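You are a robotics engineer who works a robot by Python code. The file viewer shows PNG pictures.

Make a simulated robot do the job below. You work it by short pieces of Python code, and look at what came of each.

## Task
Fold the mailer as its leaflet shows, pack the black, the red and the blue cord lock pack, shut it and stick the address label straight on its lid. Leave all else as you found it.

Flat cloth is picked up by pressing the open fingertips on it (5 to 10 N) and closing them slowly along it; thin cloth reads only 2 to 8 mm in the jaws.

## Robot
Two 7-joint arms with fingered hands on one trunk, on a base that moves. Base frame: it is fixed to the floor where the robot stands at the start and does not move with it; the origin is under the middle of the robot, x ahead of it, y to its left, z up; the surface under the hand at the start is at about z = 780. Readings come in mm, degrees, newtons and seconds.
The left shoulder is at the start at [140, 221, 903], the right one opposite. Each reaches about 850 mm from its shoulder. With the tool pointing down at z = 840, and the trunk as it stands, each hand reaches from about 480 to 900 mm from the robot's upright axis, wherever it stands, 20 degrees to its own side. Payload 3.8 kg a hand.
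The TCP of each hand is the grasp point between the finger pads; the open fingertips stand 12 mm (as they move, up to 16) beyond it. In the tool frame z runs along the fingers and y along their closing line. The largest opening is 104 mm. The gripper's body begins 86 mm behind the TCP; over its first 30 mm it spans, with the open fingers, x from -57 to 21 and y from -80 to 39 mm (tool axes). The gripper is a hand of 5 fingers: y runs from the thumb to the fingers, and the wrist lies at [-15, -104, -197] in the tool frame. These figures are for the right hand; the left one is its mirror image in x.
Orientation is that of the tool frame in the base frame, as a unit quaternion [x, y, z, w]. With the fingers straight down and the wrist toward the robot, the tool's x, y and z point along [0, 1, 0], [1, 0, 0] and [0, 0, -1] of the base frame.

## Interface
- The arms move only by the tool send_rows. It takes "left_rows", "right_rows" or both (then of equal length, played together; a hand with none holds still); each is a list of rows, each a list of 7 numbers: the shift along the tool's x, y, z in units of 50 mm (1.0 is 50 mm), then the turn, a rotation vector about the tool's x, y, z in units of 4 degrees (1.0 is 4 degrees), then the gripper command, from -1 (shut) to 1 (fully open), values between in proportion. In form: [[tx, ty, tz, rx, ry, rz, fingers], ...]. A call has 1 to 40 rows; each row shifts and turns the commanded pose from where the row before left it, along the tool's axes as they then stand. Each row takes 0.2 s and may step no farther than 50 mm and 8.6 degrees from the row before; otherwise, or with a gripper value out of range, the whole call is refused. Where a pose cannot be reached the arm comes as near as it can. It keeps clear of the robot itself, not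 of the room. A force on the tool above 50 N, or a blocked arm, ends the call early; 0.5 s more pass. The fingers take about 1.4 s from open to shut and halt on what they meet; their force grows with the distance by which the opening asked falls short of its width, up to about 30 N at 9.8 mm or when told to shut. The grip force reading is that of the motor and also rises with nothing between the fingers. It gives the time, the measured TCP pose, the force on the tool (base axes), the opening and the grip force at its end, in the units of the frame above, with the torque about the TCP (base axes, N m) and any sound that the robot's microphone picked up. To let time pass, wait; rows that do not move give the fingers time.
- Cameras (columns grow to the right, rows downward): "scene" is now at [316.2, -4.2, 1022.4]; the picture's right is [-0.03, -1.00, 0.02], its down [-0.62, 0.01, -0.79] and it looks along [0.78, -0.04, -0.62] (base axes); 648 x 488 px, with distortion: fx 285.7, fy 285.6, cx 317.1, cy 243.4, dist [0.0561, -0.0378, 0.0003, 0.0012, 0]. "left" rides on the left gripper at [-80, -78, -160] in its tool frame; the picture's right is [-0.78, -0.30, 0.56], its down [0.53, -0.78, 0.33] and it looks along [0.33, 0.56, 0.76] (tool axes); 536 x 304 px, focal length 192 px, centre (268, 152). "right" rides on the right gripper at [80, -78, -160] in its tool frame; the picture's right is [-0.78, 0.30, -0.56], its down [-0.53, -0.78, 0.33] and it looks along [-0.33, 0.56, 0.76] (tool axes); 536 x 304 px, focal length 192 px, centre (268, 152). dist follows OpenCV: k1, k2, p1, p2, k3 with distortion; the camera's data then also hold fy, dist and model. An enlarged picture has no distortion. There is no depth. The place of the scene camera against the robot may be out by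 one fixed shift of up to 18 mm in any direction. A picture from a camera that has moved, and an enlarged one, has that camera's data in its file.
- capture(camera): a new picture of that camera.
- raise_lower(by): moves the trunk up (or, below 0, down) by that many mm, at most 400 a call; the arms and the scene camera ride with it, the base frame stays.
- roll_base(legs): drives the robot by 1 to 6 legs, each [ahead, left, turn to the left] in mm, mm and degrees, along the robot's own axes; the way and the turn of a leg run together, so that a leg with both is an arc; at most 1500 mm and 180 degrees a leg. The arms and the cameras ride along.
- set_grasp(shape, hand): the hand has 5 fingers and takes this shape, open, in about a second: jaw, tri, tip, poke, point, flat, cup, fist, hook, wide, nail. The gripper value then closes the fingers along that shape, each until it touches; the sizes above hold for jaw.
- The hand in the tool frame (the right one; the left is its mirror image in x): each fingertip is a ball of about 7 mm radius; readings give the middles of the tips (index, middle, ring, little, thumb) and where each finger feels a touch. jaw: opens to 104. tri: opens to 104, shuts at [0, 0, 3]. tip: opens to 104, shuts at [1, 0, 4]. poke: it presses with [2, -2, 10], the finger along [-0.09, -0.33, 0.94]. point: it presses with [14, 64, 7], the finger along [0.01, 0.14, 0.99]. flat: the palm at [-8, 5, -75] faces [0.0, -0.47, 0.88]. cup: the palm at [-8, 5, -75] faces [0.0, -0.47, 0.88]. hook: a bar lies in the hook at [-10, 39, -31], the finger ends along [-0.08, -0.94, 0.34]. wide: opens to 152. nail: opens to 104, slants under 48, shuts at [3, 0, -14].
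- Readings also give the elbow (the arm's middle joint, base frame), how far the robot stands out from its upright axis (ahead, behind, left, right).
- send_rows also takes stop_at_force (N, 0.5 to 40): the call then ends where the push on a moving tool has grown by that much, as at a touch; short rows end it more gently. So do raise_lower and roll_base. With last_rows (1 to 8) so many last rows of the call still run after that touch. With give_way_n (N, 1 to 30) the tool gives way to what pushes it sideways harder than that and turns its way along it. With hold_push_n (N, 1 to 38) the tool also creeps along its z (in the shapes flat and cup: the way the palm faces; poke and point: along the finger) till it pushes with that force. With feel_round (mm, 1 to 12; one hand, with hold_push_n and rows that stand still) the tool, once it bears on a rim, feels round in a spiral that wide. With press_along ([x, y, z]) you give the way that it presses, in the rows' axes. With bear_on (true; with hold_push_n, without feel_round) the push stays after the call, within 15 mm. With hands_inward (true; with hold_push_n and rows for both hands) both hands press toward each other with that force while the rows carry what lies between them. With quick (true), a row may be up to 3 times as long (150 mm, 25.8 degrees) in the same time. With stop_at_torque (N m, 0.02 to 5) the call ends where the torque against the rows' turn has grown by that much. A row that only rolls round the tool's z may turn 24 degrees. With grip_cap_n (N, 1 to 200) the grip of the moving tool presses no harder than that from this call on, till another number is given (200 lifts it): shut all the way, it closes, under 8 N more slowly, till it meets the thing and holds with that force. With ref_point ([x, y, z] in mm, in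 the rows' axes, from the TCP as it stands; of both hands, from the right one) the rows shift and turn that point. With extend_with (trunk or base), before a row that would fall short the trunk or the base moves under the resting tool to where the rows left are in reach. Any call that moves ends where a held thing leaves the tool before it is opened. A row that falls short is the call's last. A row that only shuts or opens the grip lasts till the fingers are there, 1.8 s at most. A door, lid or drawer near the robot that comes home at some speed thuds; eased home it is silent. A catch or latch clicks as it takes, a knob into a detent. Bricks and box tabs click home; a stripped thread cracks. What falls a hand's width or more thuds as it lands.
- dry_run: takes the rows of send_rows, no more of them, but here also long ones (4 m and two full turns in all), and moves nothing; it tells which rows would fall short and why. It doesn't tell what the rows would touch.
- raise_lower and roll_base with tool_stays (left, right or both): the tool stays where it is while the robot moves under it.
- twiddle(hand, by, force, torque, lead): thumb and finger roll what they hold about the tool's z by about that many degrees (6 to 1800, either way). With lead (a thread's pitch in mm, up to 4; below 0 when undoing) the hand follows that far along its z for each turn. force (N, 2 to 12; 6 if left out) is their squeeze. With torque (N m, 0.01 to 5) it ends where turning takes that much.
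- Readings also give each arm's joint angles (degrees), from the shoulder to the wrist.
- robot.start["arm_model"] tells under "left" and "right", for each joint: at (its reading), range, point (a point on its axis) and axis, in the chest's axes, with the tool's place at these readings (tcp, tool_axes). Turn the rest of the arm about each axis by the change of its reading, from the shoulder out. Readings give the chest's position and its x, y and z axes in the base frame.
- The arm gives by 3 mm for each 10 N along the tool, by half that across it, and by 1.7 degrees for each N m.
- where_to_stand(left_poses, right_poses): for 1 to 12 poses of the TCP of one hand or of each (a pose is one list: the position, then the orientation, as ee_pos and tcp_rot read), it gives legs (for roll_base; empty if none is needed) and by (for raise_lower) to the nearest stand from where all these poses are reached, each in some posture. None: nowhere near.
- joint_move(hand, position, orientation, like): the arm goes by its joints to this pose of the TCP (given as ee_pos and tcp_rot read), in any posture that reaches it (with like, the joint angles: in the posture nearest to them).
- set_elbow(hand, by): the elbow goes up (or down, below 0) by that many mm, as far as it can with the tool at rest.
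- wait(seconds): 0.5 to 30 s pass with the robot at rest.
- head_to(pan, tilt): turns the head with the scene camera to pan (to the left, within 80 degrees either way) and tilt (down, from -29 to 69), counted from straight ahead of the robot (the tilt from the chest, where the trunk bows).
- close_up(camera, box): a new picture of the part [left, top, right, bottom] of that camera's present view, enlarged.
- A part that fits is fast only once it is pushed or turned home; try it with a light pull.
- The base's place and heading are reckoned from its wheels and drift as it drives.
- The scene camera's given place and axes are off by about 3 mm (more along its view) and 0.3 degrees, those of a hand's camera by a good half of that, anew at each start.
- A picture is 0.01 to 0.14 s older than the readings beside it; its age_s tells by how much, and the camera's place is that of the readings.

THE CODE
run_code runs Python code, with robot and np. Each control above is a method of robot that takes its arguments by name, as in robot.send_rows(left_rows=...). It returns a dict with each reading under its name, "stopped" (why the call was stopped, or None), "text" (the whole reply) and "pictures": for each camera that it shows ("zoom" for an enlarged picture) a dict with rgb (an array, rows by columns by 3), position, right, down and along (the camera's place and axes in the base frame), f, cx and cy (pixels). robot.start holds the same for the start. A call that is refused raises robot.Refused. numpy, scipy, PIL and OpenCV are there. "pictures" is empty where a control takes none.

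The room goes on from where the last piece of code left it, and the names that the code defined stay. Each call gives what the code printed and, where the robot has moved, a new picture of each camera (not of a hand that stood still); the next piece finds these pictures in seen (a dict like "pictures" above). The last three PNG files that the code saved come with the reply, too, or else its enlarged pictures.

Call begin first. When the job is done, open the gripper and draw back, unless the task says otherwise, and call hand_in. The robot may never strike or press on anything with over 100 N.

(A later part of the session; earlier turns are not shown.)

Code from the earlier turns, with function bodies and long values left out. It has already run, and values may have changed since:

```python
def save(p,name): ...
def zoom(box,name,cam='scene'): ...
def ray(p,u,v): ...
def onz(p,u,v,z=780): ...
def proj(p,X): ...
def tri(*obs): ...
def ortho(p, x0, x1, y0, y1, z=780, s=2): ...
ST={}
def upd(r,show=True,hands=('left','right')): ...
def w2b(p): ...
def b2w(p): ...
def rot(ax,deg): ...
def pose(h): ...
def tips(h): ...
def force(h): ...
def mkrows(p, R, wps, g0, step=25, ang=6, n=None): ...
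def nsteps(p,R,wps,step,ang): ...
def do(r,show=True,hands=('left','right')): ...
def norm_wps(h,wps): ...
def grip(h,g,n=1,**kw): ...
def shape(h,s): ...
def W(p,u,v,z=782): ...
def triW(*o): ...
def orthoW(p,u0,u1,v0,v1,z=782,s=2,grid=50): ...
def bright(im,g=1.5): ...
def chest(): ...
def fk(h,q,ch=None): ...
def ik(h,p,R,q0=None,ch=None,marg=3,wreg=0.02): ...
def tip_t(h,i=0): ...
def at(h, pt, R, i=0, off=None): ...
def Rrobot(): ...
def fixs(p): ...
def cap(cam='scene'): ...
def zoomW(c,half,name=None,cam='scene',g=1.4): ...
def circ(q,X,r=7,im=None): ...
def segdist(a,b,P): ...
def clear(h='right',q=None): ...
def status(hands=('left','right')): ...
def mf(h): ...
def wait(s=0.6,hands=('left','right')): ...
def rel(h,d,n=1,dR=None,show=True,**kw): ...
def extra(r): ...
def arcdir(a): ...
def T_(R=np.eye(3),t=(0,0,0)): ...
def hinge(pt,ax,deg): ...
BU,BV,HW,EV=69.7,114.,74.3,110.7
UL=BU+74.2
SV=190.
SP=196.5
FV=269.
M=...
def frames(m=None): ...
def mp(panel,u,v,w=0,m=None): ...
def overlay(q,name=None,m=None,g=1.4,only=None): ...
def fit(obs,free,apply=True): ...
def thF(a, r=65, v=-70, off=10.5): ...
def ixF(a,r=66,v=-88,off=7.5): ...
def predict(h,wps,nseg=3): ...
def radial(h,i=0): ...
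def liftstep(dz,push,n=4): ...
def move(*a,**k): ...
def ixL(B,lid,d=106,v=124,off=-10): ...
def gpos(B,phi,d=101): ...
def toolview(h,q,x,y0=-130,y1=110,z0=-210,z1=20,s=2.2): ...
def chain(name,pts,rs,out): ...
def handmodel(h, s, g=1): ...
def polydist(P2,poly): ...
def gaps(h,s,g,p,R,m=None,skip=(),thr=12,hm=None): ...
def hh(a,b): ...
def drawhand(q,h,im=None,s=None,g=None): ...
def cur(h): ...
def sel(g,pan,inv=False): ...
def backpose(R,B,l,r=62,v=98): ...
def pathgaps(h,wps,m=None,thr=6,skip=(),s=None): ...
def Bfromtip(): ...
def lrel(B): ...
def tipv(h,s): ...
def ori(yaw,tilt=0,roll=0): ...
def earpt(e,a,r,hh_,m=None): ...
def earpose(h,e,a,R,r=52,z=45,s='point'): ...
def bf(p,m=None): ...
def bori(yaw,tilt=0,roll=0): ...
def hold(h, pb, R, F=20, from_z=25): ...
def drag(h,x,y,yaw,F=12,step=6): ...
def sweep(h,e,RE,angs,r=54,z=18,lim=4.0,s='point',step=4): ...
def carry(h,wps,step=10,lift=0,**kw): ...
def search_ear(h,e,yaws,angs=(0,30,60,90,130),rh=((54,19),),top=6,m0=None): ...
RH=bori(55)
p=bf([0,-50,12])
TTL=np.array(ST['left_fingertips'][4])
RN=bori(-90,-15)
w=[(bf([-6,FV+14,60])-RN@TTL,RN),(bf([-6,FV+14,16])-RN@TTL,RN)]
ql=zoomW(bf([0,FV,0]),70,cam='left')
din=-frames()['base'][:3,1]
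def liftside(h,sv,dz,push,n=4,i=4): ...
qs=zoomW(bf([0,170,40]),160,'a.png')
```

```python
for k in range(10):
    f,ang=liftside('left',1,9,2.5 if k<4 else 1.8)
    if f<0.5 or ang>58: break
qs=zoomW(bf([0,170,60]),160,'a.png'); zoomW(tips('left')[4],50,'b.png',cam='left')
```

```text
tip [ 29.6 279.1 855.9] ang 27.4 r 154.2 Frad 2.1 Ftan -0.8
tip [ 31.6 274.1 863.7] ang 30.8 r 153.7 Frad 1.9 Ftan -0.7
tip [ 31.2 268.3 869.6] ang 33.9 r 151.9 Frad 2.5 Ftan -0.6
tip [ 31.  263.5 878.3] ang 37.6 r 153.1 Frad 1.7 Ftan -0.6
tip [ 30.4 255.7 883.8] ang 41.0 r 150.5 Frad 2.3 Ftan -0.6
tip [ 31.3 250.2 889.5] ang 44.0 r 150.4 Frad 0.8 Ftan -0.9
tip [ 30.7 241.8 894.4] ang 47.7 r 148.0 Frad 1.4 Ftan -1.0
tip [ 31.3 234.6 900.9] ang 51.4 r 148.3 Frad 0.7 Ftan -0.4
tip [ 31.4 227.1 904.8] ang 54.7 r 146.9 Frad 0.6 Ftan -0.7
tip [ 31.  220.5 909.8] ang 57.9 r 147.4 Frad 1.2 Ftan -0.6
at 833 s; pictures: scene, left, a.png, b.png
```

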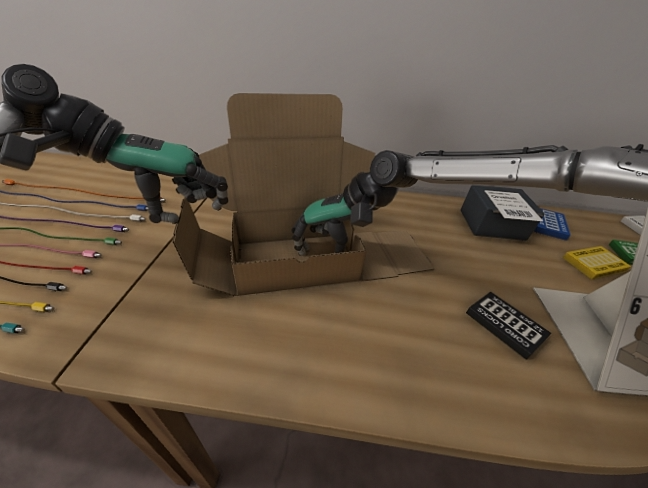

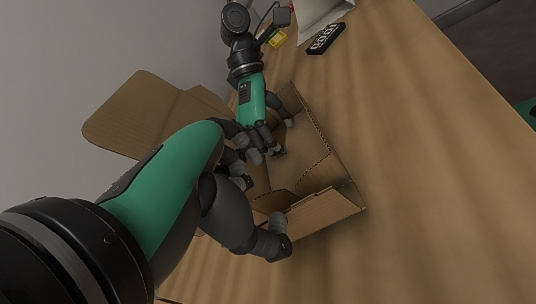

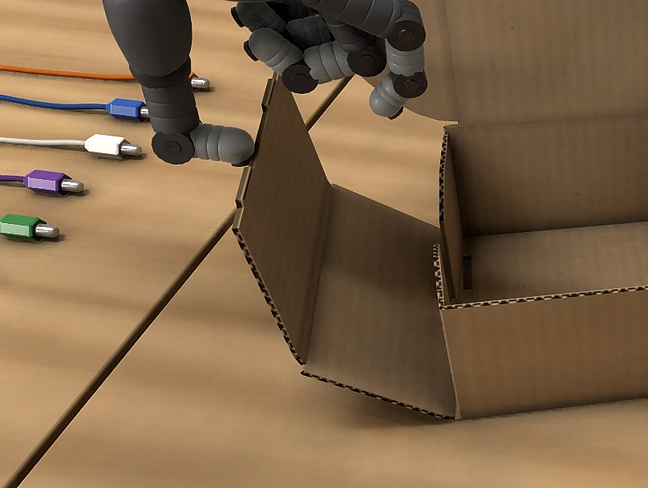

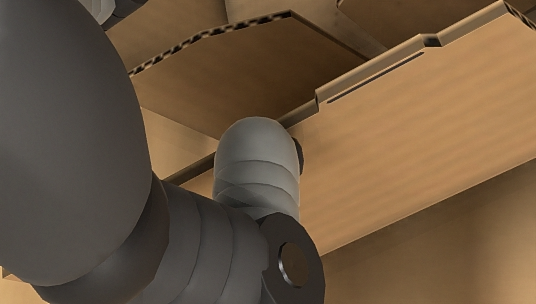

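```python
M.update(SL=38,spL=20,IL=20)
fit([(qs,'SL',(-BU,SV),(304,372)),(qs,'SL',(BU,SV),(332,185)),(qs,'IL',(-64,FV),(236,229)),(qs,'IL',(64,FV),(278,74)),(qs,'IL',(-67,SP),(304,363))],['SL','spL','IL'])
overlay(qs,'a.png')
print(np.linalg.inv(frames()['IL'])@np.r_[tips('left')[4],1])
def sidem(n,S,psi): return dict(M,**{'S'+n:S,'sp'+n:psi/2,'I'+n:psi/2})
def flappt(n,S,psi,d,u=0,off=-10):
    sv=1 if n=='L' else -1; return mp('I'+n,u,sv*(SP+d),off,sidem(n,S,psi))
for S,psi in ((50,42),(70,42),(90,45),(90,70),(88,95)):
    R=bori(-90,-15 if S+psi<120 else -15+(S+psi-120)*0.5); p=flappt('L',S,psi,66,-12)-R@TTL
    print(S,psi,p,gaps('left','nail',0,p,R,sidem('L',S,psi),skip=[('t_tip','IL')],thr=8),hh(('left','nail',0,p,R),cur('right')),ik('left',p,R)[1:])
```

```text
{'SL': 35.5, 'spL': 90.3, 'IL': -45.8} err [2.1 1.9 1.7 1.6 2.4]
[-12.1 277.2  -6.4   1. ]
50 42 [ 32.1 165.1 909.6] {} (115, 'i', 'palm') (0.0, 0.0)
70 42 [ 32.8 116.8 921.8] {} (82, 'i', 'palm') (0.0, 0.0)
90 45 [ 33.5  65.  910. ] {} (31, 'i', 'palm') (0.0, 0.0)
90 70 [ 33.7  47.3 880.2] {} (-8, 'i', 'palm') (0.0, 0.0)
88 95 [ 33.8  44.9 847.8] {'t/IL': 6.4} (-14, 'm', 'palm') (0.0, 0.0)
at 833 s; pictures: a.png
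```

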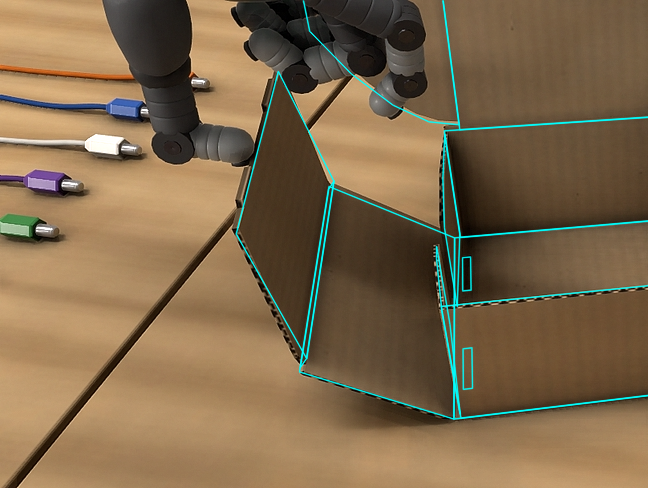

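```python
QUIET={'right'}
for S,psi,d in ((42,45,73),(50,45,68),(60,45,66),(70,45,66),(80,45,66),(88,46,66),(90,55,66)):
    R=bori(-90,-15); p=flappt('L',S,psi,d,-12)-R@TTL
    r=move(left=[(p,R)],step=4,stop_at_force=4,show=False); wait(0.5,['left'])
    if r.get('stopped'): break
M.update(sidem('L',90,55))
qs=zoomW(bf([0,110,80]),160); overlay(qs,'a.png'); qr=zoomW(bf([0,110,80]),130,cam='right'); overlay(qr,'b.png')
```

```text
touch left t W[ 30.6 206.8 905.7]
  touch left t W[ 30.8 206.5 906.5]
  meanF ('left', [0.26, 0.78, 0.82])
  touch left t W[ 32.  191.2 908.6]
  touch left t W[ 31.4 191.1 909.5]
  meanF ('left', [-0.09, 1.5, 0.76])
  touch left t W[ 32.3 167.8 913.7]
  touch left t W[ 32.1 169.2 912.5]
  meanF ('left', [-0.57, 0.59, 0.47])
  touch left t W[ 35.5 143.5 917. ]
  touch left t W[ 35.5 143.8 917.2]
  meanF ('left', [-0.01, 0.49, 0.08])
  touch left t W[ 33.2 118.2 915.9]
  touch left t W[ 33.2 117.4 915.4]
  meanF ('left', [0.11, 1.01, 0.6])
  touch left t W[ 34.3  98.4 910.3]
  touch left t W[ 34.6  98.2 910.6]
  meanF ('left', [0.62, 0.38, 0.04])
  touch left t W[ 33.   84.8 900.5]
  touch left t W[ 33.6  85.1 900.5]
  meanF ('left', [0.08, 0.96, 0.63])
at 847 s; pictures: scene, left, a.png, b.png
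```

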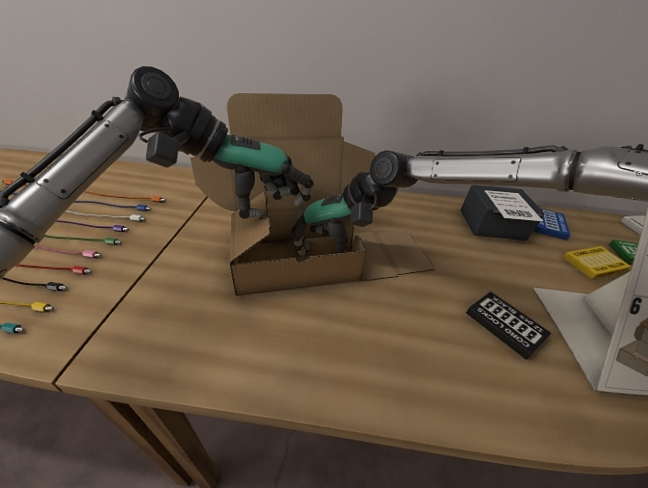

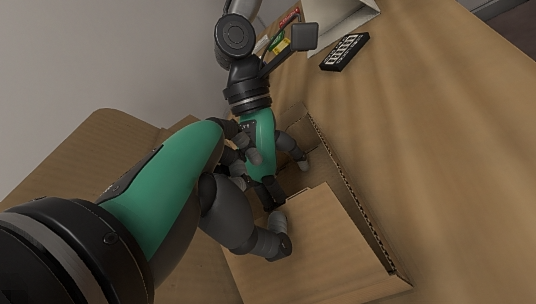

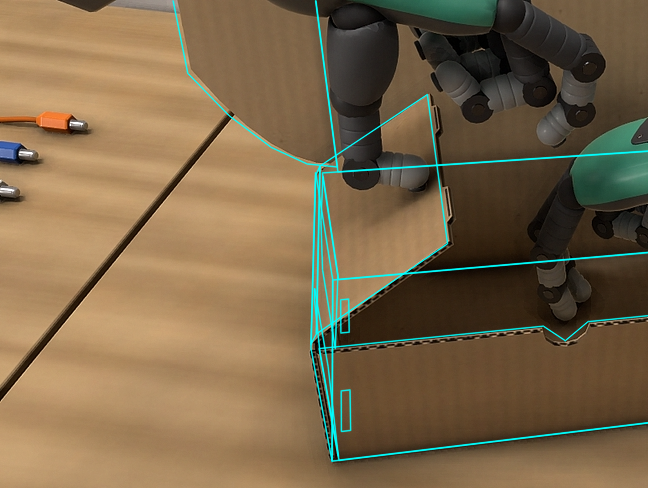

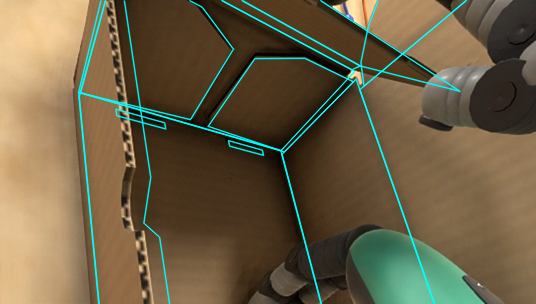

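```python
R=bori(-90,-15)
move(left=[(flappt('L',S,psi,66,-12)-R@TTL,R) for S,psi in ((85,45),(72,32),(60,20),(50,10))],step=8,show=False)
rel('left',[0,30,30],3)
M.update(sidem('L',57,12),F=88.5)
qs=zoomW(bf([0,130,80]),170); overlay(qs,'a.png'); qr=zoomW(bf([0,130,80]),130,cam='right'); overlay(qr,'b.png')
```

```text
touch left m W[ 44.5 188.7 922.8]
  left nail p [ 32.3 231.1 925.1] F [ 0.7  0.6 -0.1] w 51.6 gf 0.1 idx [ 32.5 202.1 944.7] th [ 31.4 267.1 928. ]
at 852 s; pictures: scene, left, a.png, b.png
```

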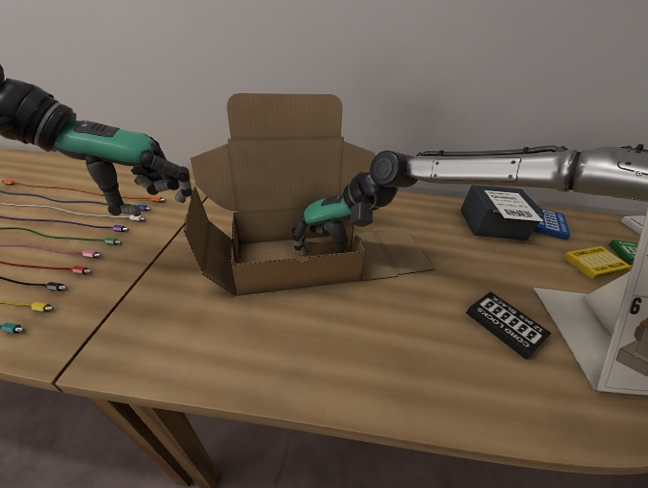

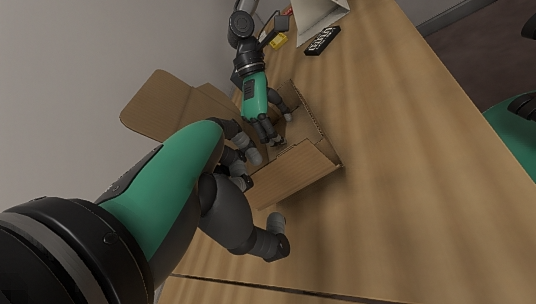

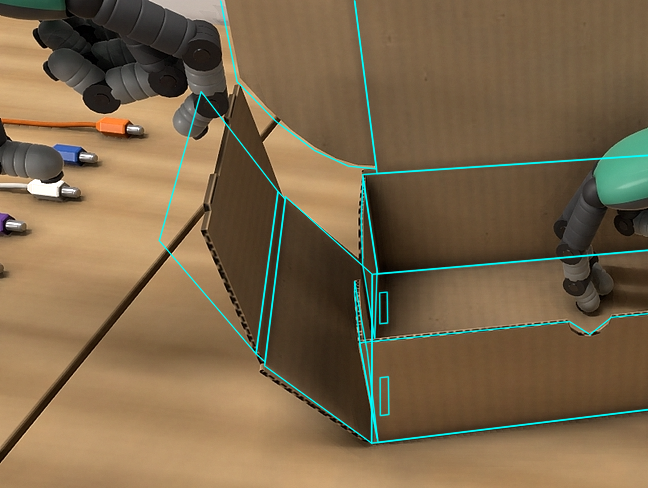

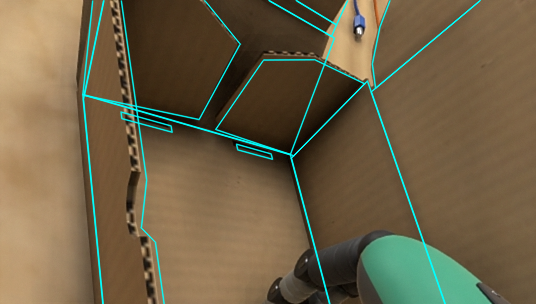

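```python
M.update(sidem('L',56,26))
def rollpose(n,S,psi,zt=None,tilt=None,w=None,d=55,ub=-17,tv=124.5):
    sv=1 if n=='L' else -1; Bi=np.linalg.inv(frames()['base'])
    Fp=(Bi@np.r_[flappt(n,S,psi,d,0,-9.5),1])[:3]; vf,zf=sv*Fp[1],Fp[2]
    if zt is not None:
        tilt=-np.degrees(np.arctan2(zf-zt,tv-vf)); w=np.hypot(zf-zt,tv-vf)-14.5
    R=bori(-90*sv,tilt); p=bf([ub,sv*vf,zf])-R@np.array([0,w/2+6.5,4])
    return p,R,float(np.clip(w/52-1,-1,1))
SEQ=[dict(S=52,psi=24,tilt=-25,w=85),dict(S=60,psi=32,tilt=-25,w=85),dict(S=72,psi=42,tilt=-25,w=85),dict(S=84,psi=44,tilt=-25,w=85),dict(S=90,psi=55,tilt=-28,w=82),
 dict(S=90,psi=70,zt=66,tv=130),dict(S=90,psi=90,zt=58),dict(S=90,psi=105,zt=53),dict(S=90,psi=120,zt=47),dict(S=90,psi=135,zt=40),dict(S=90,psi=150,zt=33),dict(S=90,psi=162,zt=27),dict(S=90,psi=172,zt=23)]
for k in SEQ:
    p,R,g=rollpose('L',**k)
    print(k['S'],k['psi'],p,round(g,2),gaps('left','jaw',g,p,R,sidem('L',k['S'],k['psi']),thr=5),hh(('left','jaw',g,p,R),cur('right'))[0],ik('left',p,R)[1:])
```

```text
52 24 [ 25.6 260.3 881.7] 0.63 {'i/IL': 0.5, 'i_tip/IL': -0.1, 'l/IL': 3.6, 'l_tip/IL': 0.2, 'm/IL': -3.4, 'm_tip/IL': -0.1, 'r/IL': -0.2, 'r_tip/IL': 0.7} 191 (0.0, 0.0)
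60 32 [ 25.9 235.3 892.3] 0.63 {'i/IL': 2.6, 'i_tip/IL': -0.1, 'l_tip/IL': 4.9, 'm/IL': 0.6, 'm_tip/IL': -0.1, 'r/IL': 3.3, 'r_tip/IL': 1.7} 169 (0.0, 0.0)
72 42 [ 26.4 197.6 897.8] 0.63 {'i_tip/IL': -0.1, 'm/IL': 3.6, 'm_tip/IL': -0.1, 'r_tip/IL': 2.9} 133 (0.0, 0.0)
84 44 [ 26.8 167.9 895.9] 0.63 {'i_tip/IL': -0.1, 'm_tip/IL': -0.1, 'r_tip/IL': 3.5} 104 (0.0, 0.0)
90 55 [ 27.2 143.3 884.3] 0.58 {'i_tip/IL': -0.1, 'm_tip/IL': -0.1, 'r_tip/IL': 3.9} 80 (0.0, 0.0)
90 70 [ 27.4 125.5 873.3] 0.27 {'i_tip/IL': -0.1, 'm_tip/IL': -0.1, 'r_tip/IL': 3.8} 68 (0.0, 0.0)
90 90 [ 27.5 118.5 860. ] 0.2 {'t_tip/eFL': -0.8, 't_tip/SL': 0.4, 'i_tip/IL': -0.1, 'm_tip/IL': -0.1, 'r_tip/IL': 3.5} 58 (0.0, 0.0)
90 105 [ 27.6 117.4 850. ] 0.15 {'t/eFL': 3.4, 't_tip/eFL': -1.0, 't/SL': 4.5, 't_tip/SL': 0.2, 'i_tip/IL': -0.1, 'm_tip/IL': -0.1, 'r_tip/IL': 3.3} 53 (0.0, 0.0)
90 120 [ 27.5 118.3 839.6] 0.06 {'t/eFL': 2.3, 't_tip/eFL': -1.1, 't/SL': 3.5, 't_tip/SL': 0.1, 'i_tip/IL': -0.1, 'm_tip/IL': -0.1, 'r_tip/IL': 2.9} 51 (0.0, 0.0)
90 135 [ 27.5 121.2 829.2] -0.08 {'t/eFL': 1.8, 't_tip/eFL': -1.1, 't/SL': 2.9, 't_tip/SL': 0.0, 'i_tip/IL': -0.1, 'm_tip/IL': -0.1, 'r_tip/IL': 2.4} 51 (0.0, 0.0)
90 150 [ 27.4 125.7 819.9] -0.27 {'t/eFL': 1.6, 't_tip/eFL': -1.2, 't/SL': 2.8, 't_tip/SL': -0.1, 'i_tip/IL': -0.1, 'm_tip/IL': -0.1, 'r_tip/IL': 1.8} 54 (0.0, 0.0)
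90 162 [ 27.4 130.4 813.3] -0.45 {'t/eFL': 2.1, 't_tip/eFL': -1.2, 't/SL': 3.2, 't_tip/SL': -0.1, 'i/IL': 4.4, 'i_tip/IL': -0.1, 'm_tip/IL': -0.1, 'r_tip/IL': 1.1} 59 (0.0, 0.0)
90 172 [ 27.3 134.8 809.2] -0.62 {'t/eFL': 2.6, 't_tip/eFL': -1.2, 't/SL': 3.7, 't_tip/SL': -0.1, 'i/IL': 3.6, 'i_tip/IL': -0.1, 'm_tip/IL': -0.1, 'r_tip/IL': 0.4} 64 (0.0, 0.0)
at 852 s; pictures: none, as the robot has not moved
```

```python
p0,R_,g0=rollpose('L',**SEQ[0])
move(left=[(p0+[0,45,55],R_)],step=20,show=False); shape('left','jaw'); grip('left',g0,3,grip_cap_n=15)
w=[(p0+[0,22,0],R_,g0)]; print(pathgaps('left',w)); move(left=w,step=12,stop_at_force=3)
def rollrun(h,n,seq,lim=7):
    for k in seq:
        p,R,g=rollpose(n,**k)
        r=move(**{h:[(p,R,g)]},step=4,ang=2,stop_at_force=lim,show=False); QU=set(QUIET); do(robot.wait(seconds=0.5),False)
        M.update(sidem(n,k['S'],k['psi'])); print(k['S'],k['psi'],'F',np.round(mf(h),1),'w',ST[h+'_grip_width'],'gf',ST[h+'_gripper_force'])
        if r.get('stopped') or np.linalg.norm(mf(h))>lim: print('HALT'); return False
    return True
QUIET={'right','left'}
rollrun('left','L',SEQ[1:9]); print(ST.get('left_touch'))
qs=zoomW(bf([0,100,60]),140); overlay(qs,'a.png'); qr=zoomW(bf([0,100,50]),120,cam='right'); overlay(qr,'b.png'); zoomW(bf([-30,100,60]),80,'c.png',cam='left')
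```

```text
left jaw p [ 25.1 304.4 937.4] F [-0.9 -0.  -1. ] w 85.6 gf 0.1 idx [ 20.2 258.2 954.3] th [ 24.3 349.1 913.3] 
{}
  left jaw p [ 26.  282.5 881.2] F [ 0.6  0.1 -1.2] w 85.5 gf 0.0 idx [ 21.2 236.3 898.1] th [ 25.3 327.2 857.1] 
60 32 F [ 0. -0. -0.] w 85.0 gf 0.1
72 42 F [-0.4  0.4 -0.2] w 85.6 gf 0.1
84 44 F [0.1 0.2 0.3] w 86.4 gf 0.0
90 55 F [-0.5  1.1  0.7] w 82.3 gf 0.2
90 70 F [-0.2  1.3  0.9] w 64.8 gf 0.0
90 90 F [0.3 0.3 1.4] w 62.6 gf 0.2
90 105 F [ 0.4 -0.3  1.2] w 59.1 gf 0.0
90 120 F [-0.4 -0.5  1.4] w 55.1 gf 0.1
[None, [12.5, 35.3, 12.3], None, None, None]
at 878 s; pictures: scene, left, a.png, b.png, c.png
```

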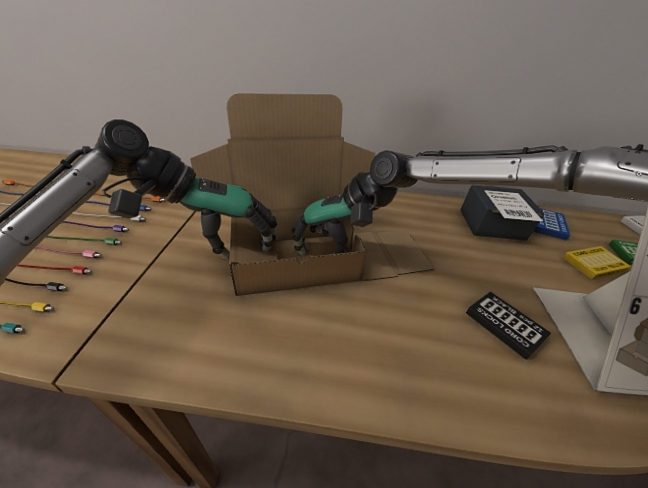

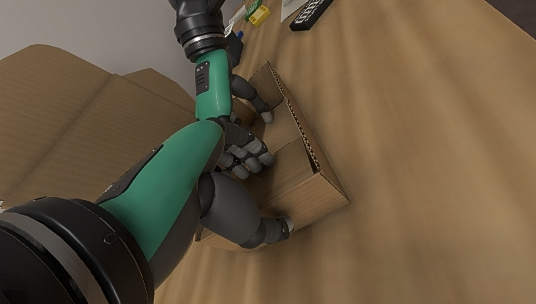

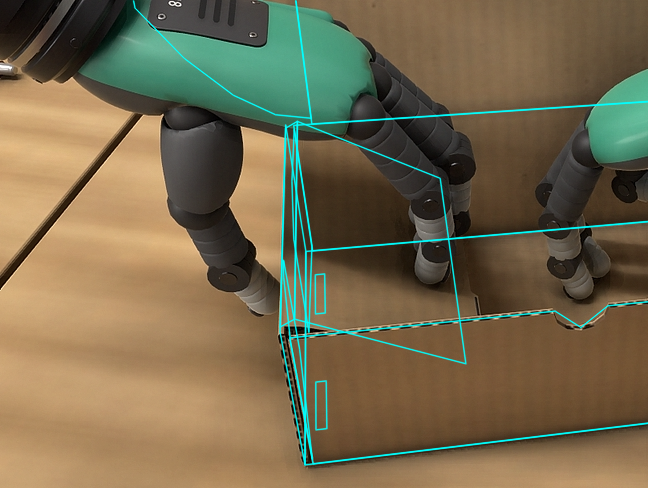

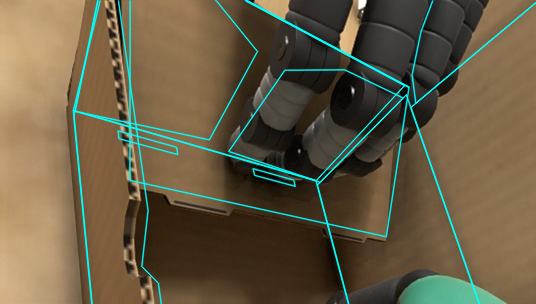

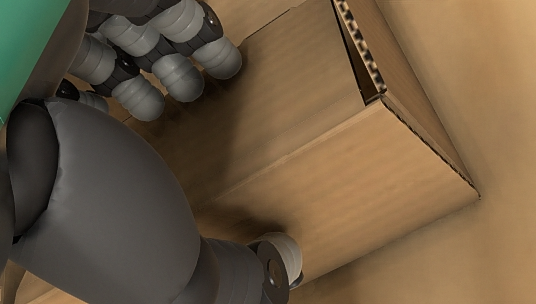

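```python
ok=rollrun('left','L',SEQ[9:]); print(ST.get('left_touch'))
qr=zoomW(bf([0,100,30]),90,'a.png',cam='right')
if ok:
    p,R,g=rollpose('L',S=90,psi=180,zt=22)
    print(g); move(left=[(p,R,g)],step=2,stop_at_force=7); wait(0.5,['left'])
    grip('left',-0.9,2); wait(0.5,['left'])
    M.update(sidem('L',90,180))
qr=zoomW(bf([0,100,30]),90,'b.png',cam='right'); qs=zoomW(bf([0,100,50]),110,'c.png')
```

```text
90 135 F [-0.3 -0.2  2.5] w 42.5 gf 0.9
90 150 F [0.3 0.8 1.8] w 33.7 gf 1.4
90 162 F [-0.4  0.6  3.7] w 26.3 gf 1.4
STOPPED: stopped in row 2 (left hand): the force on the tool changed by as much as was asked; the commanded pose now lies on the row's line, as far along as the tool got
90 172 F [ 0.4 -0.5  2.6] w 22.1 gf 10.1
HALT
[[-5.6, 14.2, 5.3], [11.3, 14.1, 5.1], [27.9, 12.5, 2.6], None, [-0.6, -10.4, 2.0]]
at 885 s; pictures: scene, left, a.png, b.png, c.png
```

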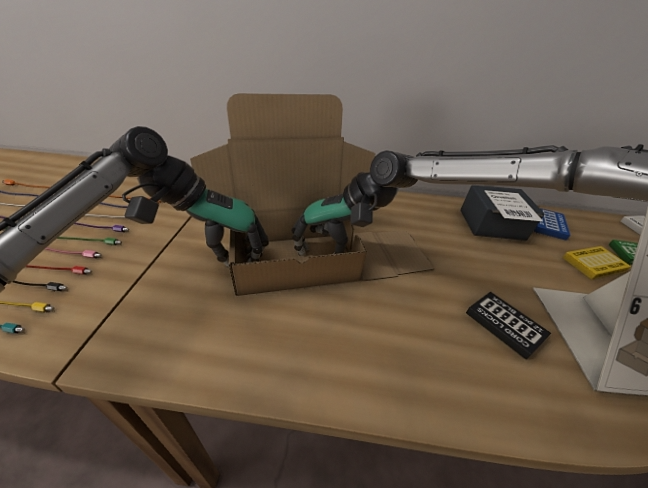

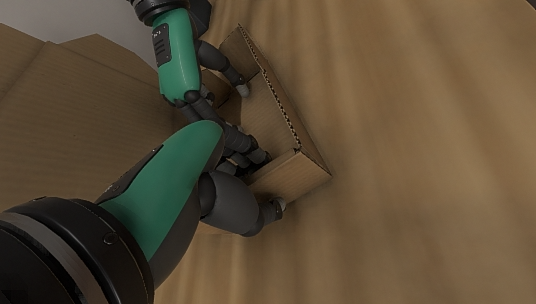

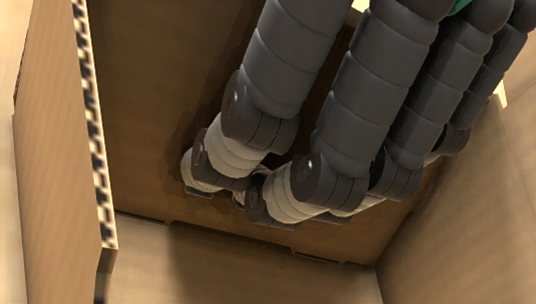

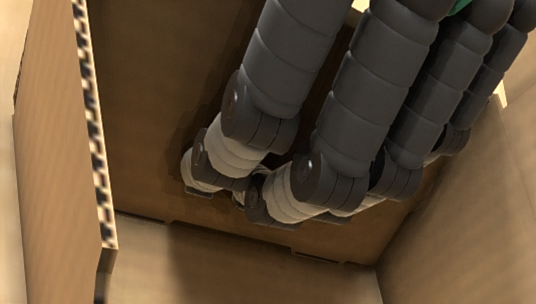

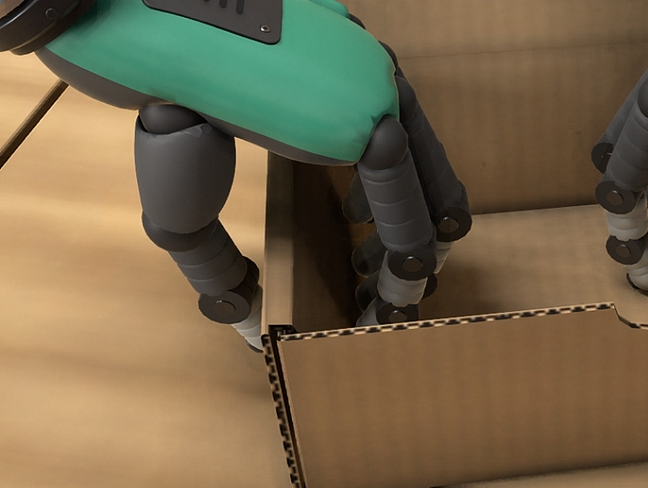

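```python
QUIET={'right'}
vo=frames()['base'][:3,1]
for g,dv,dz in ((-0.7,2,1.5),(-0.82,2.5,0.5),(-1,2,0)):
    p,R=pose('left'); r=move(left=[(p+vo*dv+[0,0,dz],R,g)],step=1,grip_cap_n=22,show=False); grip('left',g,3); wait(0.5,['left'])
qr=zoomW(bf([0,100,30]),90,'b.png',cam='right'); qs=zoomW(bf([0,100,50]),110,'c.png')
```

```text
touch left i W[ 22.3 118.4 807. ] m W[ 40.3 119.3 807.3] r W[ 55.9 119.9 810.1] t W[ 28.5 142.7 809. ]
  touch left i W[ 21.9 118.8 806.9] m W[ 39.5 119.2 807.2] r W[ 55.6 120.8 809.8] t W[ 27.4 143.5 808.7]
  left jaw p [ 28.3 133.3 811.8] F [ 0.7 -3.5  1.3] w 20.4 gf 13.8 idx [ 23.3 116.  807.9] th [ 28.2 148.8 809.6] 
  touch left i W[ 22.7 118.6 807.3] m W[ 39.5 119.7 807.1] r W[ 55.2 120.2 810.2] t W[ 28.4 143.1 810.3]
  meanF ('left', [1.06, -3.14, 0.99])
  touch left i W[ 22.3 121.5 807.7] m W[ 39.6 122.3 808.8] r W[ 54.7 123.6 812.1] t W[ 27.9 143.5 810.3]
  touch left i W[ 20.9 122.6 808.3] m W[ 38.7 122.6 808.8] r W[ 55.7 124.  811.6] t W[ 27.4 144.1 809.9]
  left jaw p [ 27.8 135.5 812.5] F [ 0.1 -2.2  0.6] w 18.9 gf 22.2 idx [ 21.9 118.4 808.5] th [ 27.2 149.2 810. ] 
  touch left i W[ 22.6 125.2 807.7] m W[ 39.6 125.5 808.3] r W[ 55.2 125.2 810.7] l W[ 70.5 127.4 823.5] t W[ 27.5 143.6 810. ]
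  meanF ('left', [-0.5, -2.03, -0.21])
  touch left i W[ 20.7 126.4 808.6] m W[ 37.8 127.5 808.2] r W[ 53.6 127.1 811.9] l W[ 69.3 129.5 823.4] t W[ 26.8 142.7 809.8]
  touch left i W[ 21.7 127.2 808.3] m W[ 38.3 126.9 809.4] r W[ 54.7 129.3 812.5] l W[ 70.4 129.9 824. ] t W[ 26.6 142.3 810.4]
  left jaw p [ 27.1 137.2 812.3] F [-0.2 -1.2 -0.3] w 14.6 gf 22.3 idx [ 21.2 123.2 809.8] th [ 27.8 147.  809.4] 
  touch left i W[ 21.5 129.1 807.6] m W[ 38.6 129.7 808.8] r W[ 54.8 129.5 811.3] l W[ 71.  130.2 823. ] t W[ 28.1 142.8 809.6]
  meanF ('left', [0.27, -1.37, -0.21])
at 892 s; pictures: scene, left, b.png, c.png
```

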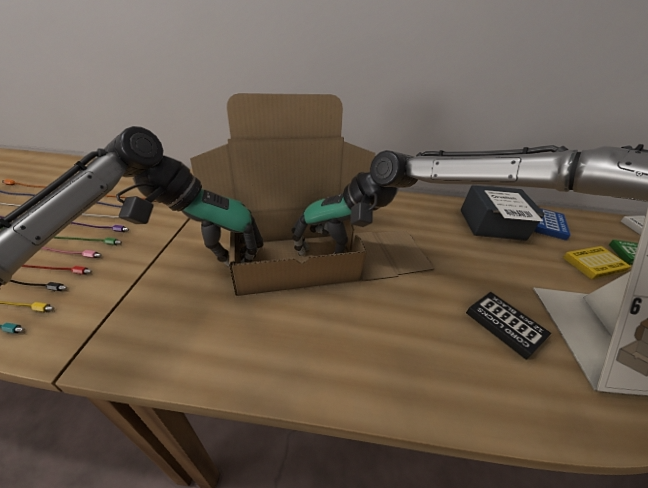

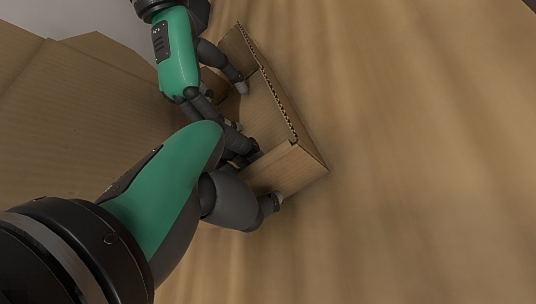

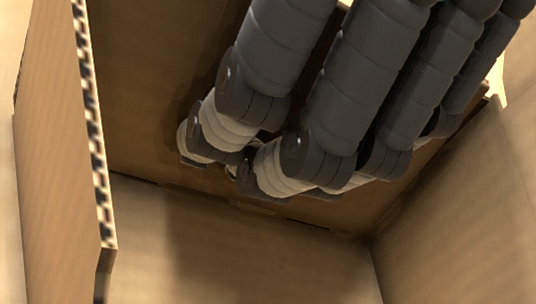

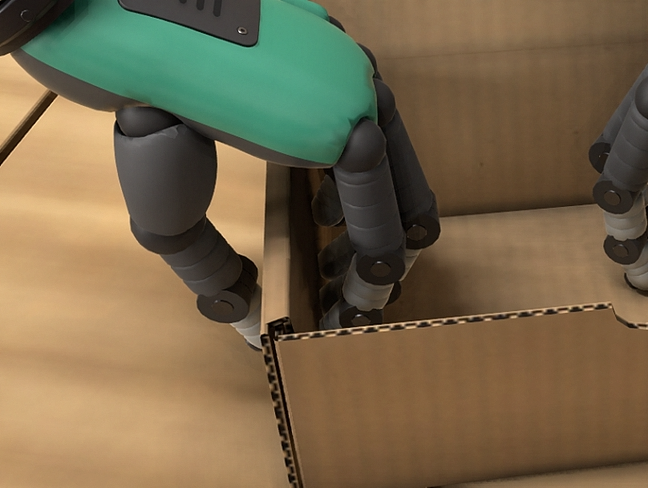

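```python
p,R=pose('left'); r=move(left=[(p+vo*1.5,R,-1)],step=1,grip_cap_n=200,show=False); grip('left',-1,4); wait(1.5,['left']); status(['left'])
qr=zoomW(bf([0,100,30]),90,'b.png',cam='right'); qs=zoomW(bf([0,100,50]),110,'c.png')
```

```text
touch left i W[ 25.5 132.9 809.2] m W[ 35.3 132.6 809. ] r W[ 53.7 134.2 812.8] l W[ 68.1 134.7 823.7] t W[ 26.8 142.6 810.8]
  touch left i W[ 24.8 133.4 809. ] m W[ 35.8 133.1 808.4] r W[ 53.3 134.2 813. ] l W[ 68.2 134.3 824.2] t W[ 26.5 142.3 810.6]
  left jaw p [ 25.7 139.9 812. ] F [-3.4  0.7  0. ] w 8.8 gf 30.4 idx [ 24.  130.  809.5] th [ 26.9 148.1 811.3] 
  touch left i W[ 21.9 134.  808.8] m W[ 37.9 134.1 809.6] r W[ 55.1 135.1 812.1] l W[ 71.  135.6 823.6] t W[ 26.9 143.6 809.7]
  meanF ('left', [-1.84, 0.81, 0.33])
  left jaw p [ 26.8 140.3 811.1] F [-2.2  1.9  0.4] w 8.8 gf 29.9 idx [ 22.8 130.2 808.3] th [ 26.9 148.6 810.5]
at 895 s; pictures: scene, left, b.png, c.png
```

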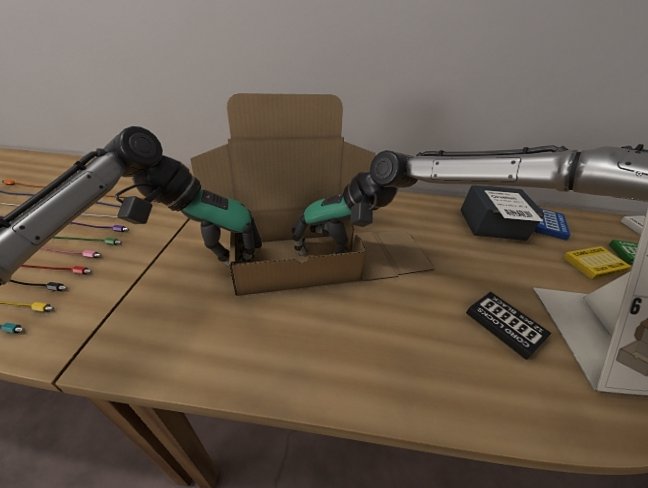

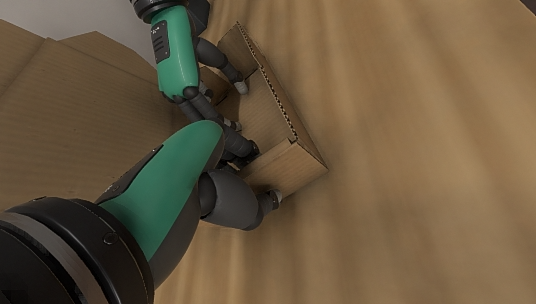

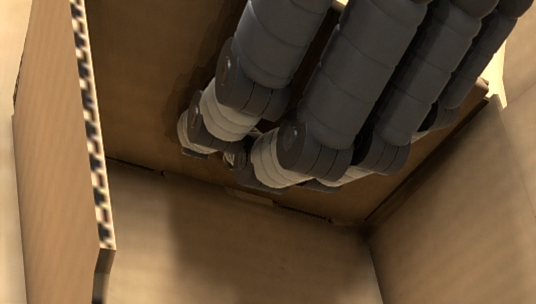

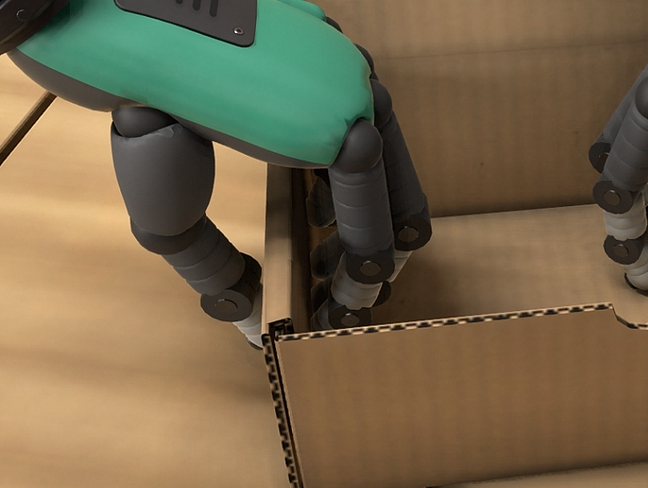

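```python
for i in range(3):
    r=rel('left',[0.4,0,-1.5],2); wait(0.5,['left'])
    if mf('left')[2]>16: break
print(r['text'])
qr=zoomW(bf([0,105,10]),70,'b.png',cam='right'); qs=zoomW(bf([-30,110,60]),70,'c.png')
```

```text
touch left i W[ 21.9 133.5 808.1] m W[ 39.2 134.5 808.3] r W[ 55.4 134.2 811.6] l W[ 70.9 134.6 823.9] t W[ 26.9 142.5 808.5]
  left jaw p [ 27.  140.  810.8] F [-4.   1.5  0.4] w 8.9 gf 29.9 idx [ 22.3 129.3 807.9] th [ 27.5 148.4 808.1] 
  touch left i W[ 22.9 133.8 808.4] m W[ 38.3 133.7 809.2] r W[ 55.4 134.3 812.3] l W[ 71.3 134.6 824.2] t W[ 26.1 143.6 808.9]
  meanF ('left', [-4.44, 1.55, 0.92])
  touch left i W[ 22.2 133.1 809.2] m W[ 40.3 133.8 809.3] r W[ 56.6 134.2 812. ] l W[ 71.  134.2 825. ] t W[ 27.8 143.  809.6]
  left jaw p [ 28.3 139.6 811.9] F [-3.4  0.6  3.9] w 8.8 gf 30.0 idx [ 22.4 130.2 809.2] th [ 28.8 148.1 809.2] 
  touch left i W[ 21.6 133.  809. ] m W[ 39.2 133.9 809.9] r W[ 56.8 133.8 812.2] l W[ 71.3 133.  824.5] t W[ 28.3 142.5 810. ]
  meanF ('left', [-3.36, 0.77, 3.29])
  touch left i W[ 19.9 133.  808.1] m W[ 40.  133.4 808.6] r W[ 56.9 133.3 812.9] l W[ 70.9 133.7 825.1] t W[ 28.1 143.1 808.7]
  left jaw p [ 29.3 139.4 811.1] F [-1.1  0.1  5.2] w 8.0 gf 30.1 idx [ 20.2 129.5 807.5] th [ 28.6 147.5 809.7] 
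  touch left i W[ 21.9 134.1 807.4] m W[ 38.9 132.7 809.7] r W[ 55.7 133.7 812.9] l W[ 71.4 134.1 824.5] t W[ 29.1 142.7 808.8]
  meanF ('left', [-2.32, 0.1, 4.51])
t: 898.5
left_ee_pos: [465.2, 555.8, 811.1]
left_tcp_rot: [0.96, 0.28, 0.002, 0.006]
left_contact_force: [-1.0, -0.5, 5.2]
left_torque: [-0.01, 0.04, -0.08]
left_grip_width: 8.0
left_gripper_force: 30.1
left_shape: jaw
left_fingertips: [[-9.1, 9.8, 3.7], [11.2, 11.4, 2.1], [27.1, 11.2, -1.1], [41.6, 10.3, -12.3], [-0.6, -8.1, 1.3]]
left_touch: [[-9.4, 6.3, 3.1], [10.7, 6.0, 2.6], [27.6, 6.4, -1.7], [41.6, 6.2, -13.9], [-1.1, -3.8, 2.4]]
left_joint angles: [85.0, 18.7, -55.0, 61.1, 89.7, -81.6, -56.0]
left_elbow: [99.5, 628.4, 949.4]
right_ee_pos: [564.2, 431.8, 794.0]
right_tcp_rot: [0.022, 1.0, 0.005, 0.002]
right_contact_force: [0.2, -1.0, 26.8]
right_still pressing with: 28
right_torque: [-0.29, 0.11, -0.03]
right_grip_width: 50.9
right_gripper_force: 0.5
right_shape: tri
right_fingertips: [[9.7, 31.7, 4.3], [-8.7, 31.5, 4.2], [-24.8, -7.0, -57.2], [-36.9, -7.7, -62.3], [-0.5, -33.7, 1.5]]
right_touch: [[13.0, 34.7, 11.3], [-11.2, 30.8, 12.3], -, -, [4.3, -38.2, 10.5]]
right_joint angles: [-57.2, 142.8, 56.5, 79.5, 128.9, -36.3, -33.0]
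right_elbow: [432.1, 49.7, 1092.3]
left joints allow a turn about the tool's z of: [30.0, -190.0]
trunk travel left (down, up): [-128.0, 329.0]
robot x, y, heading: [-48.9, 191.5, 32.1]
stands out: [711.0, 364.0, 372.0, 457.0]
chest position: [-10.2, 217.6, 1047.0]
chest axes: [[0.8133, 0.513, -0.2746], [-0.5336, 0.8457, -0.0005], [0.232, 0.1469, 0.9616]]
head pan, tilt: [-11.9, 23.9]
at 899 s; pictures: scene, b.png, c.png
```

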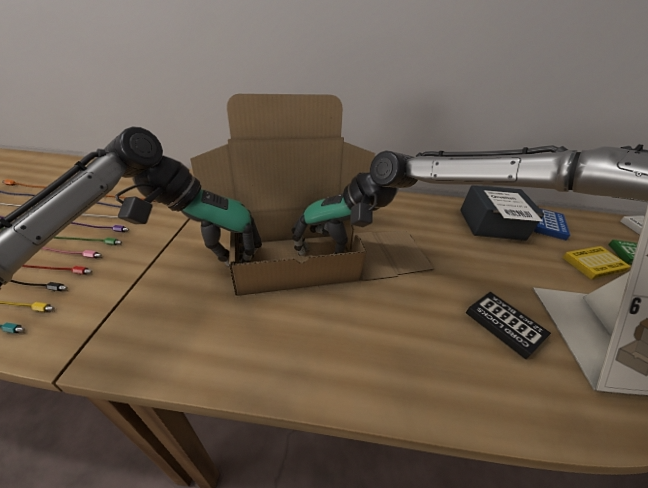

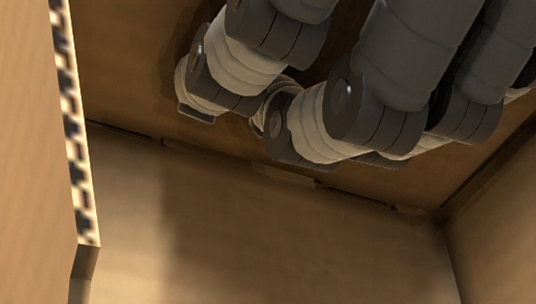

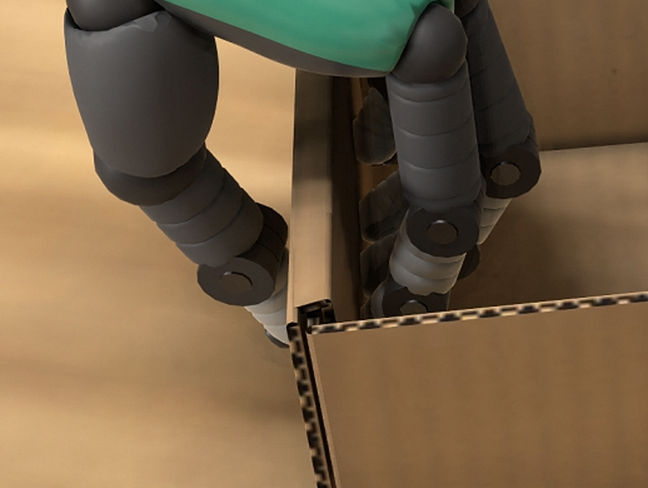

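```python
print([k for k in ST.keys() if not k.startswith(('left','right'))])
r=rel('left',[0,0,0],8,hold_push_n=14,press=[0,0,-1]); wait(0.5,['left'])
qr=zoomW(bf([0,105,10]),70,'a.png',cam='right')
rel('left',[0,0,2],2)
grip('left',-0.72,4); wait(0.5,['left'])
qr=zoomW(bf([0,105,10]),70,'b.png',cam='right'); qs=zoomW(bf([-30,110,60]),70,'c.png')
```

```text
['stopped', 't', 'trunk travel left (down, up)', 'robot x, y, heading', 'stands out', 'chest position', 'chest axes', 'head pan, tilt', 'stopped in row 13 (left hand)', 'stopped in row 7 (left hand)', 'stopped in row 12 (right hand)', 'stopped in row 9 (right hand)', 'stopped in row 11 (left hand)', 'stopped in row 9 (left hand)', 'stopped in row 8 (left hand)', 'stopped in row 1 (left hand)', 'stopped in row 6 (right hand)', 'stopped in row 4 (right hand)', 'stopped in row 11 (right hand)', 'stopped in row 5 (right hand)', 'stopped in row 10 (left hand)', 'stopped in row 2 (left hand)']
  touch left i W[ 21.1 134.1 806.8] m W[ 39.2 134.  808.7] r W[ 55.8 134.2 811.5] l W[ 70.9 134.6 823.6] t W[ 27.1 144.7 808.3]
  left jaw p [ 27.7 140.3 810.5] F [-3.   1.6 15.3] w 8.6 gf 30.0 idx [ 21.3 130.4 806.8] th [ 28.2 148.3 808.9] 
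  touch left i W[ 20.6 134.5 807.6] m W[ 39.5 134.7 808.8] r W[ 55.6 134.6 811.8] l W[ 70.4 134.2 824.1] t W[ 27.1 143.9 807.9]
  meanF ('left', [-2.3, 1.94, 14.86])
  touch left i W[ 20.7 133.6 808. ] m W[ 39.8 134.8 809.6] r W[ 55.7 134.6 811.9] l W[ 70.7 134.7 823.8] t W[ 27.6 144.3 809.4]
  left jaw p [ 27.7 140.3 810.7] F [-1.8 -0.1  9.8] w 8.5 gf 29.8 idx [ 21.3 130.4 807. ] th [ 28.2 148.3 809.1] 
  touch left m W[ 40.3 133.8 808.6] t W[ 28.6 143.5 809.5]
  >> heard: click, click
  left jaw p [ 28.4 139.2 810.6] F [ 0.2 -0.6  0.1] w 14.9 gf 0.0 idx [ 22.2 126.8 807.2] th [ 28.5 151.8 809.2] 
  touch left m W[ 39.7 133.3 808.4] t W[ 29.  142.9 808.1]
  meanF ('left', [0.38, -1.06, 0.02])
at 905 s; pictures: scene, left, a.png, b.png, c.png
```

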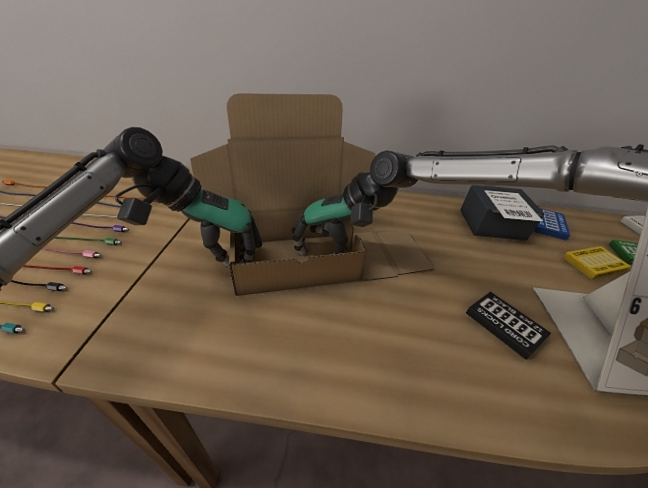

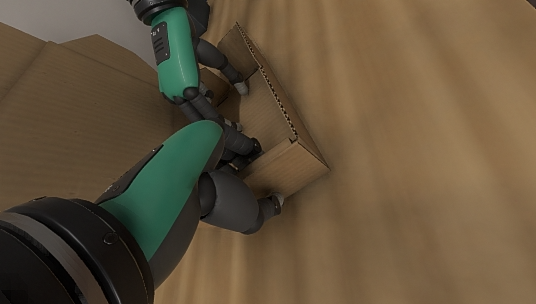

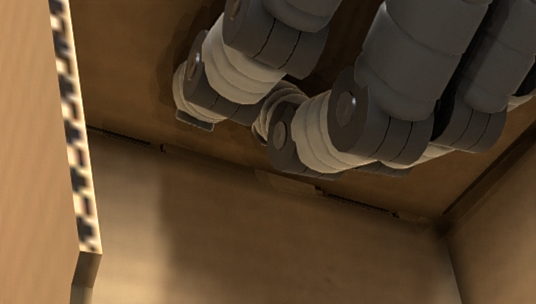

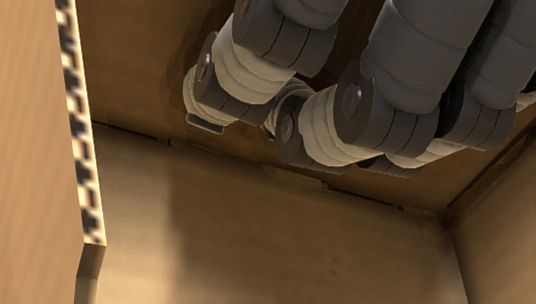

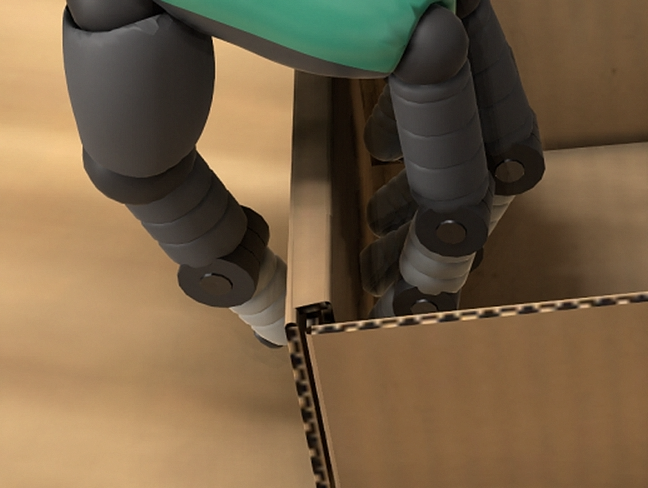

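```python
grip('left',-0.2,4); wait(1,['left'])
rel('left',[0,0,90],6,stop_at_force=4)
move(left=[([30,260,940],ori(-60))])
M.update(SL=90,spL=88,IL=92)
qr=zoomW(bf([0,105,30]),100,'b.png',cam='right'); qs=zoomW(bf([-20,70,50]),130,'a.png'); zoomW(bf([0,110,50]),100,'c.png',cam='left')
```

```text
left jaw p [ 28.5 139.6 810.4] F [0.1 0.2 0. ] w 40.8 gf 0.0 idx [ 22.  112.1 806.4] th [ 29.5 168.7 807. ] 
  meanF ('left', [-0.11, 0.2, 0.07])
  left jaw p [ 30.  140.2 894.2] F [-0.2  0.  -0.5] w 40.8 gf 0.1 idx [ 23.7 112.6 890.1] th [ 30.8 169.3 890.8] 
  left jaw p [ 29.6 257.3 938.9] F [-0.5 -0.5  0.2] w 40.8 gf 0.1 idx [ 37.6 230.2 934.4] th [ 16.  283.1 936. ]
at 913 s; pictures: scene, left, b.png, a.png, c.png
```

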